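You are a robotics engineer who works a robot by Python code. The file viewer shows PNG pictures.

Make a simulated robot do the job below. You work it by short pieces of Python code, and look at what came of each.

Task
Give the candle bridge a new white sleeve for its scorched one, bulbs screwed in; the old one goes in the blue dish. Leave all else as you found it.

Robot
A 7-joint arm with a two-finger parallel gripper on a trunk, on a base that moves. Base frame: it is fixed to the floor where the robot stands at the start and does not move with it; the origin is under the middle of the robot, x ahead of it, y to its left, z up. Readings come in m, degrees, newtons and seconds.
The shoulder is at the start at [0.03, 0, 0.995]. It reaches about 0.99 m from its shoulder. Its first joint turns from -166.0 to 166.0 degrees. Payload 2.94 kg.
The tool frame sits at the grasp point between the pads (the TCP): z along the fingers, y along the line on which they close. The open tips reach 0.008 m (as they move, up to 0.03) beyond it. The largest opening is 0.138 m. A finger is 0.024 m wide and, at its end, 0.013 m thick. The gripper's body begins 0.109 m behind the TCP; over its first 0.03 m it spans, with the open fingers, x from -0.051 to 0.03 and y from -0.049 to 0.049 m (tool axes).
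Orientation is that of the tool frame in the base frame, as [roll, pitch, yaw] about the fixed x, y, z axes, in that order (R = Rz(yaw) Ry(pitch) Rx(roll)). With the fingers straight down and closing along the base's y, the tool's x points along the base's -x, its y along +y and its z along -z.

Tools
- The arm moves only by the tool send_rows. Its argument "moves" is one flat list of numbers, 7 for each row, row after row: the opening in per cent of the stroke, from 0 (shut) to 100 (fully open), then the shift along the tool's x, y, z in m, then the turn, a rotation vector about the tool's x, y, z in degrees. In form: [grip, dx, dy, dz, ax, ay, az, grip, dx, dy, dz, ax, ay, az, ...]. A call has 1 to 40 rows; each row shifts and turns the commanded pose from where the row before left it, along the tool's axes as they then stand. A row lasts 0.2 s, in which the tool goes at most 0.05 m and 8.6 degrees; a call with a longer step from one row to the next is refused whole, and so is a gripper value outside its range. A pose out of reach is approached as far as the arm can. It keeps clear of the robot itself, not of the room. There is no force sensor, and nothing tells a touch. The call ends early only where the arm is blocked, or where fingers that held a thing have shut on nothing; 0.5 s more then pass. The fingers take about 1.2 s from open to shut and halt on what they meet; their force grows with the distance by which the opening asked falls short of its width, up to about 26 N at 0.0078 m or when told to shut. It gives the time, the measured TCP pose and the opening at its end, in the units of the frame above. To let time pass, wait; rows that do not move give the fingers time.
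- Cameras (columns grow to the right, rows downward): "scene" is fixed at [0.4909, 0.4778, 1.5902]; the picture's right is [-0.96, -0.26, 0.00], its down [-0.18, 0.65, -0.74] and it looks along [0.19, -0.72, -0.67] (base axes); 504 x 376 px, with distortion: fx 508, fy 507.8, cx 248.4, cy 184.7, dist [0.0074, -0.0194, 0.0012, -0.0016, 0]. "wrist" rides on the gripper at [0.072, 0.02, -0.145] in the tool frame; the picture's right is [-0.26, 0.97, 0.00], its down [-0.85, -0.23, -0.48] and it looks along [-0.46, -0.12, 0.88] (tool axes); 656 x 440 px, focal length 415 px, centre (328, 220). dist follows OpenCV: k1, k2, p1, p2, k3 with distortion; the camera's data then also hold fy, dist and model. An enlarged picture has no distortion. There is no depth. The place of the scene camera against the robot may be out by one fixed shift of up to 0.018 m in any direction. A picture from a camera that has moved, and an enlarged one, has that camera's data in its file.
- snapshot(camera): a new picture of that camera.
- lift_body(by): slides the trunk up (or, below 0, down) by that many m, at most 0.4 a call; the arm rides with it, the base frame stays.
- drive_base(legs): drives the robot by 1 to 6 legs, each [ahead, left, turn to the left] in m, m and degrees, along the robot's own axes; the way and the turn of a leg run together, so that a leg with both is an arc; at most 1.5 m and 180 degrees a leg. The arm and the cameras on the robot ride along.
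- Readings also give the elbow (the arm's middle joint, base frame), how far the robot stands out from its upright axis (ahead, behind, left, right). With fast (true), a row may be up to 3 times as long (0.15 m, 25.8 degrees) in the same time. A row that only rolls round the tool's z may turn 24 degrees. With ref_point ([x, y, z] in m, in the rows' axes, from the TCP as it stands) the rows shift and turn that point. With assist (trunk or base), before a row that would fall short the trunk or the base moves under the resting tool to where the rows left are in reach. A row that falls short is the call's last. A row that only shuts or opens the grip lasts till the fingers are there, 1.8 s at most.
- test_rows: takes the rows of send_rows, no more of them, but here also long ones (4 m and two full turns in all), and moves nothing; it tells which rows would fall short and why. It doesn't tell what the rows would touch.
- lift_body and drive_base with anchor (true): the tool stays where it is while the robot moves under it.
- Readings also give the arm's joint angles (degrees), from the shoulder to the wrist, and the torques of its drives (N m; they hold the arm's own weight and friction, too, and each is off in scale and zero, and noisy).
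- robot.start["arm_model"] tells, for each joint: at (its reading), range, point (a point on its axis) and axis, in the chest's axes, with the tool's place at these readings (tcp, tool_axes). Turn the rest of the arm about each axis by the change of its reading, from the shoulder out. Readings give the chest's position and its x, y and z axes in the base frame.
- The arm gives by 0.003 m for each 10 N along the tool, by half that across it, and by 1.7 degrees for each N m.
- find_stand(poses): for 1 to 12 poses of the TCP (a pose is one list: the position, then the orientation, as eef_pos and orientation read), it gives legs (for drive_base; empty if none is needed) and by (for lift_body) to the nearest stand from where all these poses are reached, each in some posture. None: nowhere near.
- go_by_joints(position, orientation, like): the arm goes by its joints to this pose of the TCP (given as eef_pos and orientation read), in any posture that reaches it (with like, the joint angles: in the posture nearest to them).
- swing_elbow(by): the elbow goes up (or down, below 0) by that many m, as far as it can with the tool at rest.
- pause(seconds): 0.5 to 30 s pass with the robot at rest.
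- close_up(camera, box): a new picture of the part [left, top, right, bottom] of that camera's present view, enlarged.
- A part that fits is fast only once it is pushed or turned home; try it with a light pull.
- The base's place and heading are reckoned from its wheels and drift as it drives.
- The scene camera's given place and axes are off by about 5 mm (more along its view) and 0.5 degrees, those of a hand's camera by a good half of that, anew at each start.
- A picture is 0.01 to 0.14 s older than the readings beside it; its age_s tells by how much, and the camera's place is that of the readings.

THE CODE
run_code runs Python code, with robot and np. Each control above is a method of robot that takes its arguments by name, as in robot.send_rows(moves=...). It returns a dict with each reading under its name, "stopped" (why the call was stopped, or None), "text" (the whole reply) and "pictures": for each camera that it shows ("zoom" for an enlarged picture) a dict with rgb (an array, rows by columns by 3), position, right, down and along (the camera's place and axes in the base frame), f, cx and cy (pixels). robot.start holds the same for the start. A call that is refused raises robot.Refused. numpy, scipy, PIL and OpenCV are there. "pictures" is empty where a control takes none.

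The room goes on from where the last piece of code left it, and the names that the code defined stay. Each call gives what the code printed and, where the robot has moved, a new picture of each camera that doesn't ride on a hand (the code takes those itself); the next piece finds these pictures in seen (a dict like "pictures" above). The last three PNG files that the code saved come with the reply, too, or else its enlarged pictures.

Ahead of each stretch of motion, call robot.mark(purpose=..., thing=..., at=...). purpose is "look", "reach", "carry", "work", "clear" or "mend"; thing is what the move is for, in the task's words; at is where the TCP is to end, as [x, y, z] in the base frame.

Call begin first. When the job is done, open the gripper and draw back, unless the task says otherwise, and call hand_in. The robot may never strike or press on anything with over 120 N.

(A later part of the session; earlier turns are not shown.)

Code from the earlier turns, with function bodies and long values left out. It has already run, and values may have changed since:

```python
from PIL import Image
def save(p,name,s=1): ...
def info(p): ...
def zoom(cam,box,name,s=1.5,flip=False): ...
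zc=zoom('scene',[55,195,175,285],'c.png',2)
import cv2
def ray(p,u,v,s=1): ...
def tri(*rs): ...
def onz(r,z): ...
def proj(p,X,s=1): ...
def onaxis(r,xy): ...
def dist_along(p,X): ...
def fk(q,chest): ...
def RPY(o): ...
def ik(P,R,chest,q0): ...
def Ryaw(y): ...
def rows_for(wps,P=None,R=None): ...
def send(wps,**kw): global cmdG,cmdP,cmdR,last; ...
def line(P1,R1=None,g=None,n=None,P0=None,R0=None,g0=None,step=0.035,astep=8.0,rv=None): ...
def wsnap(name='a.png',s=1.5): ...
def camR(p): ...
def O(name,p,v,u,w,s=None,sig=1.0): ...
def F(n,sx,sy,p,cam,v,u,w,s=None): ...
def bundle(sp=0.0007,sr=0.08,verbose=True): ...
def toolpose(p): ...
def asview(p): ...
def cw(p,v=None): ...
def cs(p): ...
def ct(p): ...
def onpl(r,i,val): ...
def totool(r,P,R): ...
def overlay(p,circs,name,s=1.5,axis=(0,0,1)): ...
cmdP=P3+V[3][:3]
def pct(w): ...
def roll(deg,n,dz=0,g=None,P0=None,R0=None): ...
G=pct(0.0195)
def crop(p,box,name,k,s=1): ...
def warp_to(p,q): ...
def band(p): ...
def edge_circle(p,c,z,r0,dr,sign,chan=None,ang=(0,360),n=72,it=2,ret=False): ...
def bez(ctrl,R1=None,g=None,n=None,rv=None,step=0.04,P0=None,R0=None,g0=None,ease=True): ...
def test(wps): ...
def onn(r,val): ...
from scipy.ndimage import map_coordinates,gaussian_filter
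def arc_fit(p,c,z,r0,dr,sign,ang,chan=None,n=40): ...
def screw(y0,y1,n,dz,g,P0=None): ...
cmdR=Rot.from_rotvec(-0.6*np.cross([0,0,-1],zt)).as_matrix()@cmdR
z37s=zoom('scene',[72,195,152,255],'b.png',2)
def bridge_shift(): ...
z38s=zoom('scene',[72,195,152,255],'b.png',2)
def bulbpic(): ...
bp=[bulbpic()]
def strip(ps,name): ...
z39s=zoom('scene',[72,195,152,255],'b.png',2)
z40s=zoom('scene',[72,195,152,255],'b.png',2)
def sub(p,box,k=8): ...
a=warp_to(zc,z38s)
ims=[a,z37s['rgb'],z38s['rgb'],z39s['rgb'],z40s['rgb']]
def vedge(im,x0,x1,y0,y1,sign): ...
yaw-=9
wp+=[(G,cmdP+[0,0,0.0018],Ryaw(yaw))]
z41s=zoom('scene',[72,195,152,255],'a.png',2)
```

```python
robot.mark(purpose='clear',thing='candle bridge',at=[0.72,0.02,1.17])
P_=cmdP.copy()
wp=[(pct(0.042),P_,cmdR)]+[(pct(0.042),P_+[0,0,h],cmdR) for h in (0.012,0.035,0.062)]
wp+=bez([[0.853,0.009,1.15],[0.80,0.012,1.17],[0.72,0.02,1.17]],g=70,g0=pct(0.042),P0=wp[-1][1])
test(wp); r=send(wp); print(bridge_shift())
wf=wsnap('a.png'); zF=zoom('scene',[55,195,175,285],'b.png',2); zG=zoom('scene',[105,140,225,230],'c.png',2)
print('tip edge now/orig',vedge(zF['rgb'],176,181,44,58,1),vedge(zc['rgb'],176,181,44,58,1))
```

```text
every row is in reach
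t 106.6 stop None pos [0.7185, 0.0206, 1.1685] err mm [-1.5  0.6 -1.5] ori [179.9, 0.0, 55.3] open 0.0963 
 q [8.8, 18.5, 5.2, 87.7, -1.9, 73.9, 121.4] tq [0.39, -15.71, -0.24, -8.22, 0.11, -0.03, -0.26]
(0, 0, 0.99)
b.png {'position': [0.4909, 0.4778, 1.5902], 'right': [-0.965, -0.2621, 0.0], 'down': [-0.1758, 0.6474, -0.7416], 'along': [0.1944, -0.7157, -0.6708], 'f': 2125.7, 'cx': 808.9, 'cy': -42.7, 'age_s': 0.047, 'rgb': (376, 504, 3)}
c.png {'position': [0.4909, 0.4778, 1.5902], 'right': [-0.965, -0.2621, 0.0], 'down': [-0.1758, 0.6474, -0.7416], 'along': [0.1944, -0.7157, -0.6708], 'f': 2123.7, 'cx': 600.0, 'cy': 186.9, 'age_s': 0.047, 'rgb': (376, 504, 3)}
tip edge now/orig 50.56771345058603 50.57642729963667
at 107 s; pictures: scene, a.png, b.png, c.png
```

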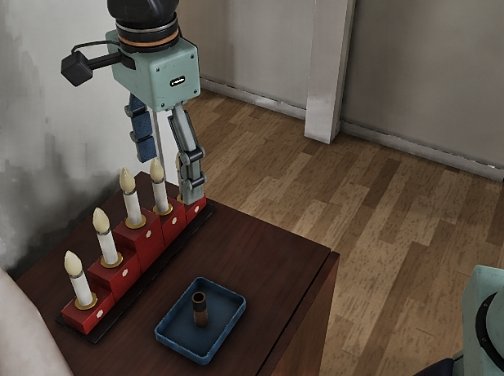

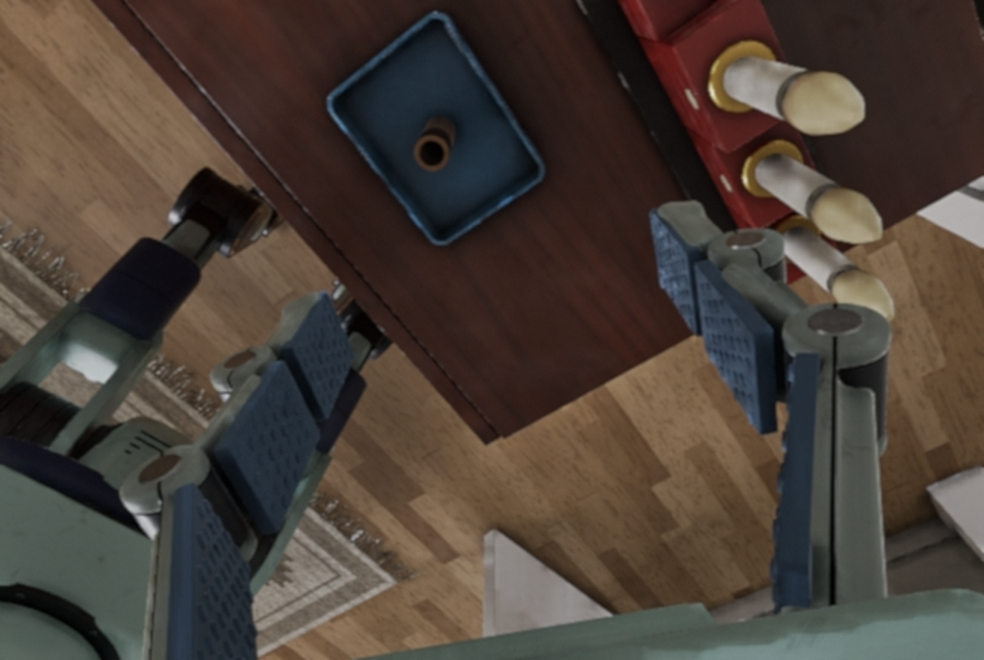

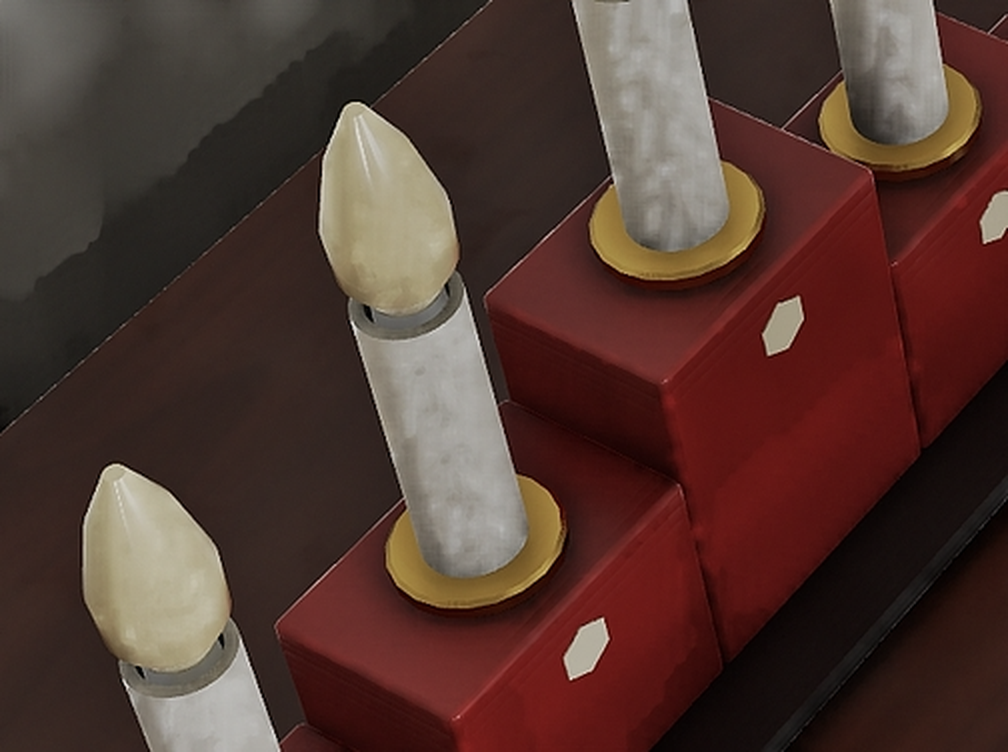

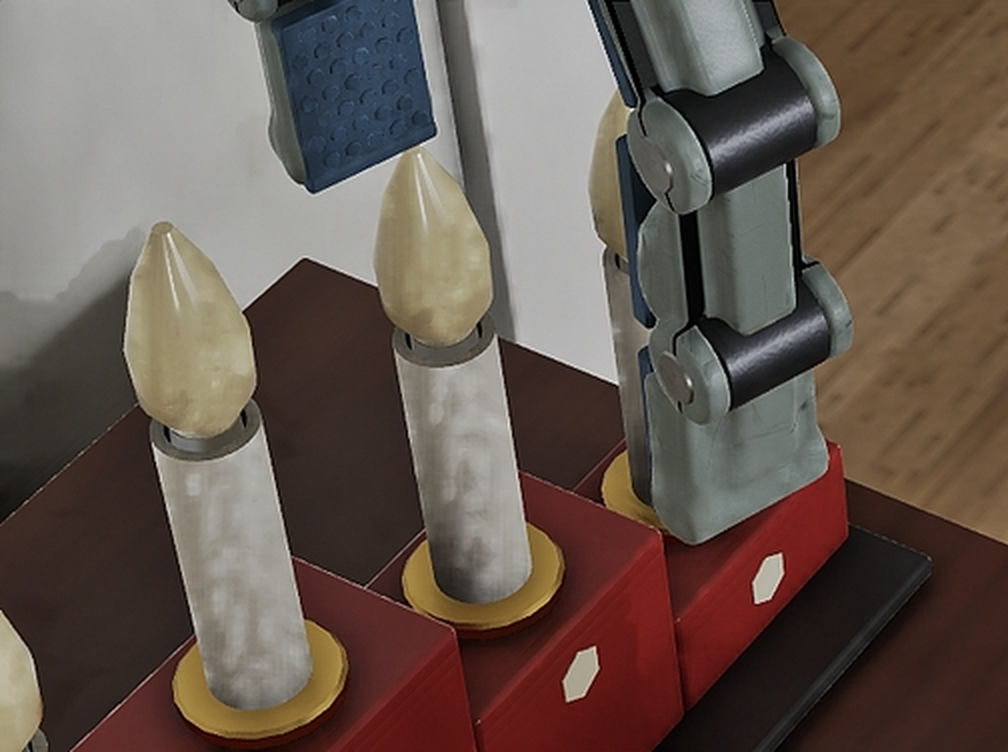

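Request:
hand_in()

```text
Handed in.
```

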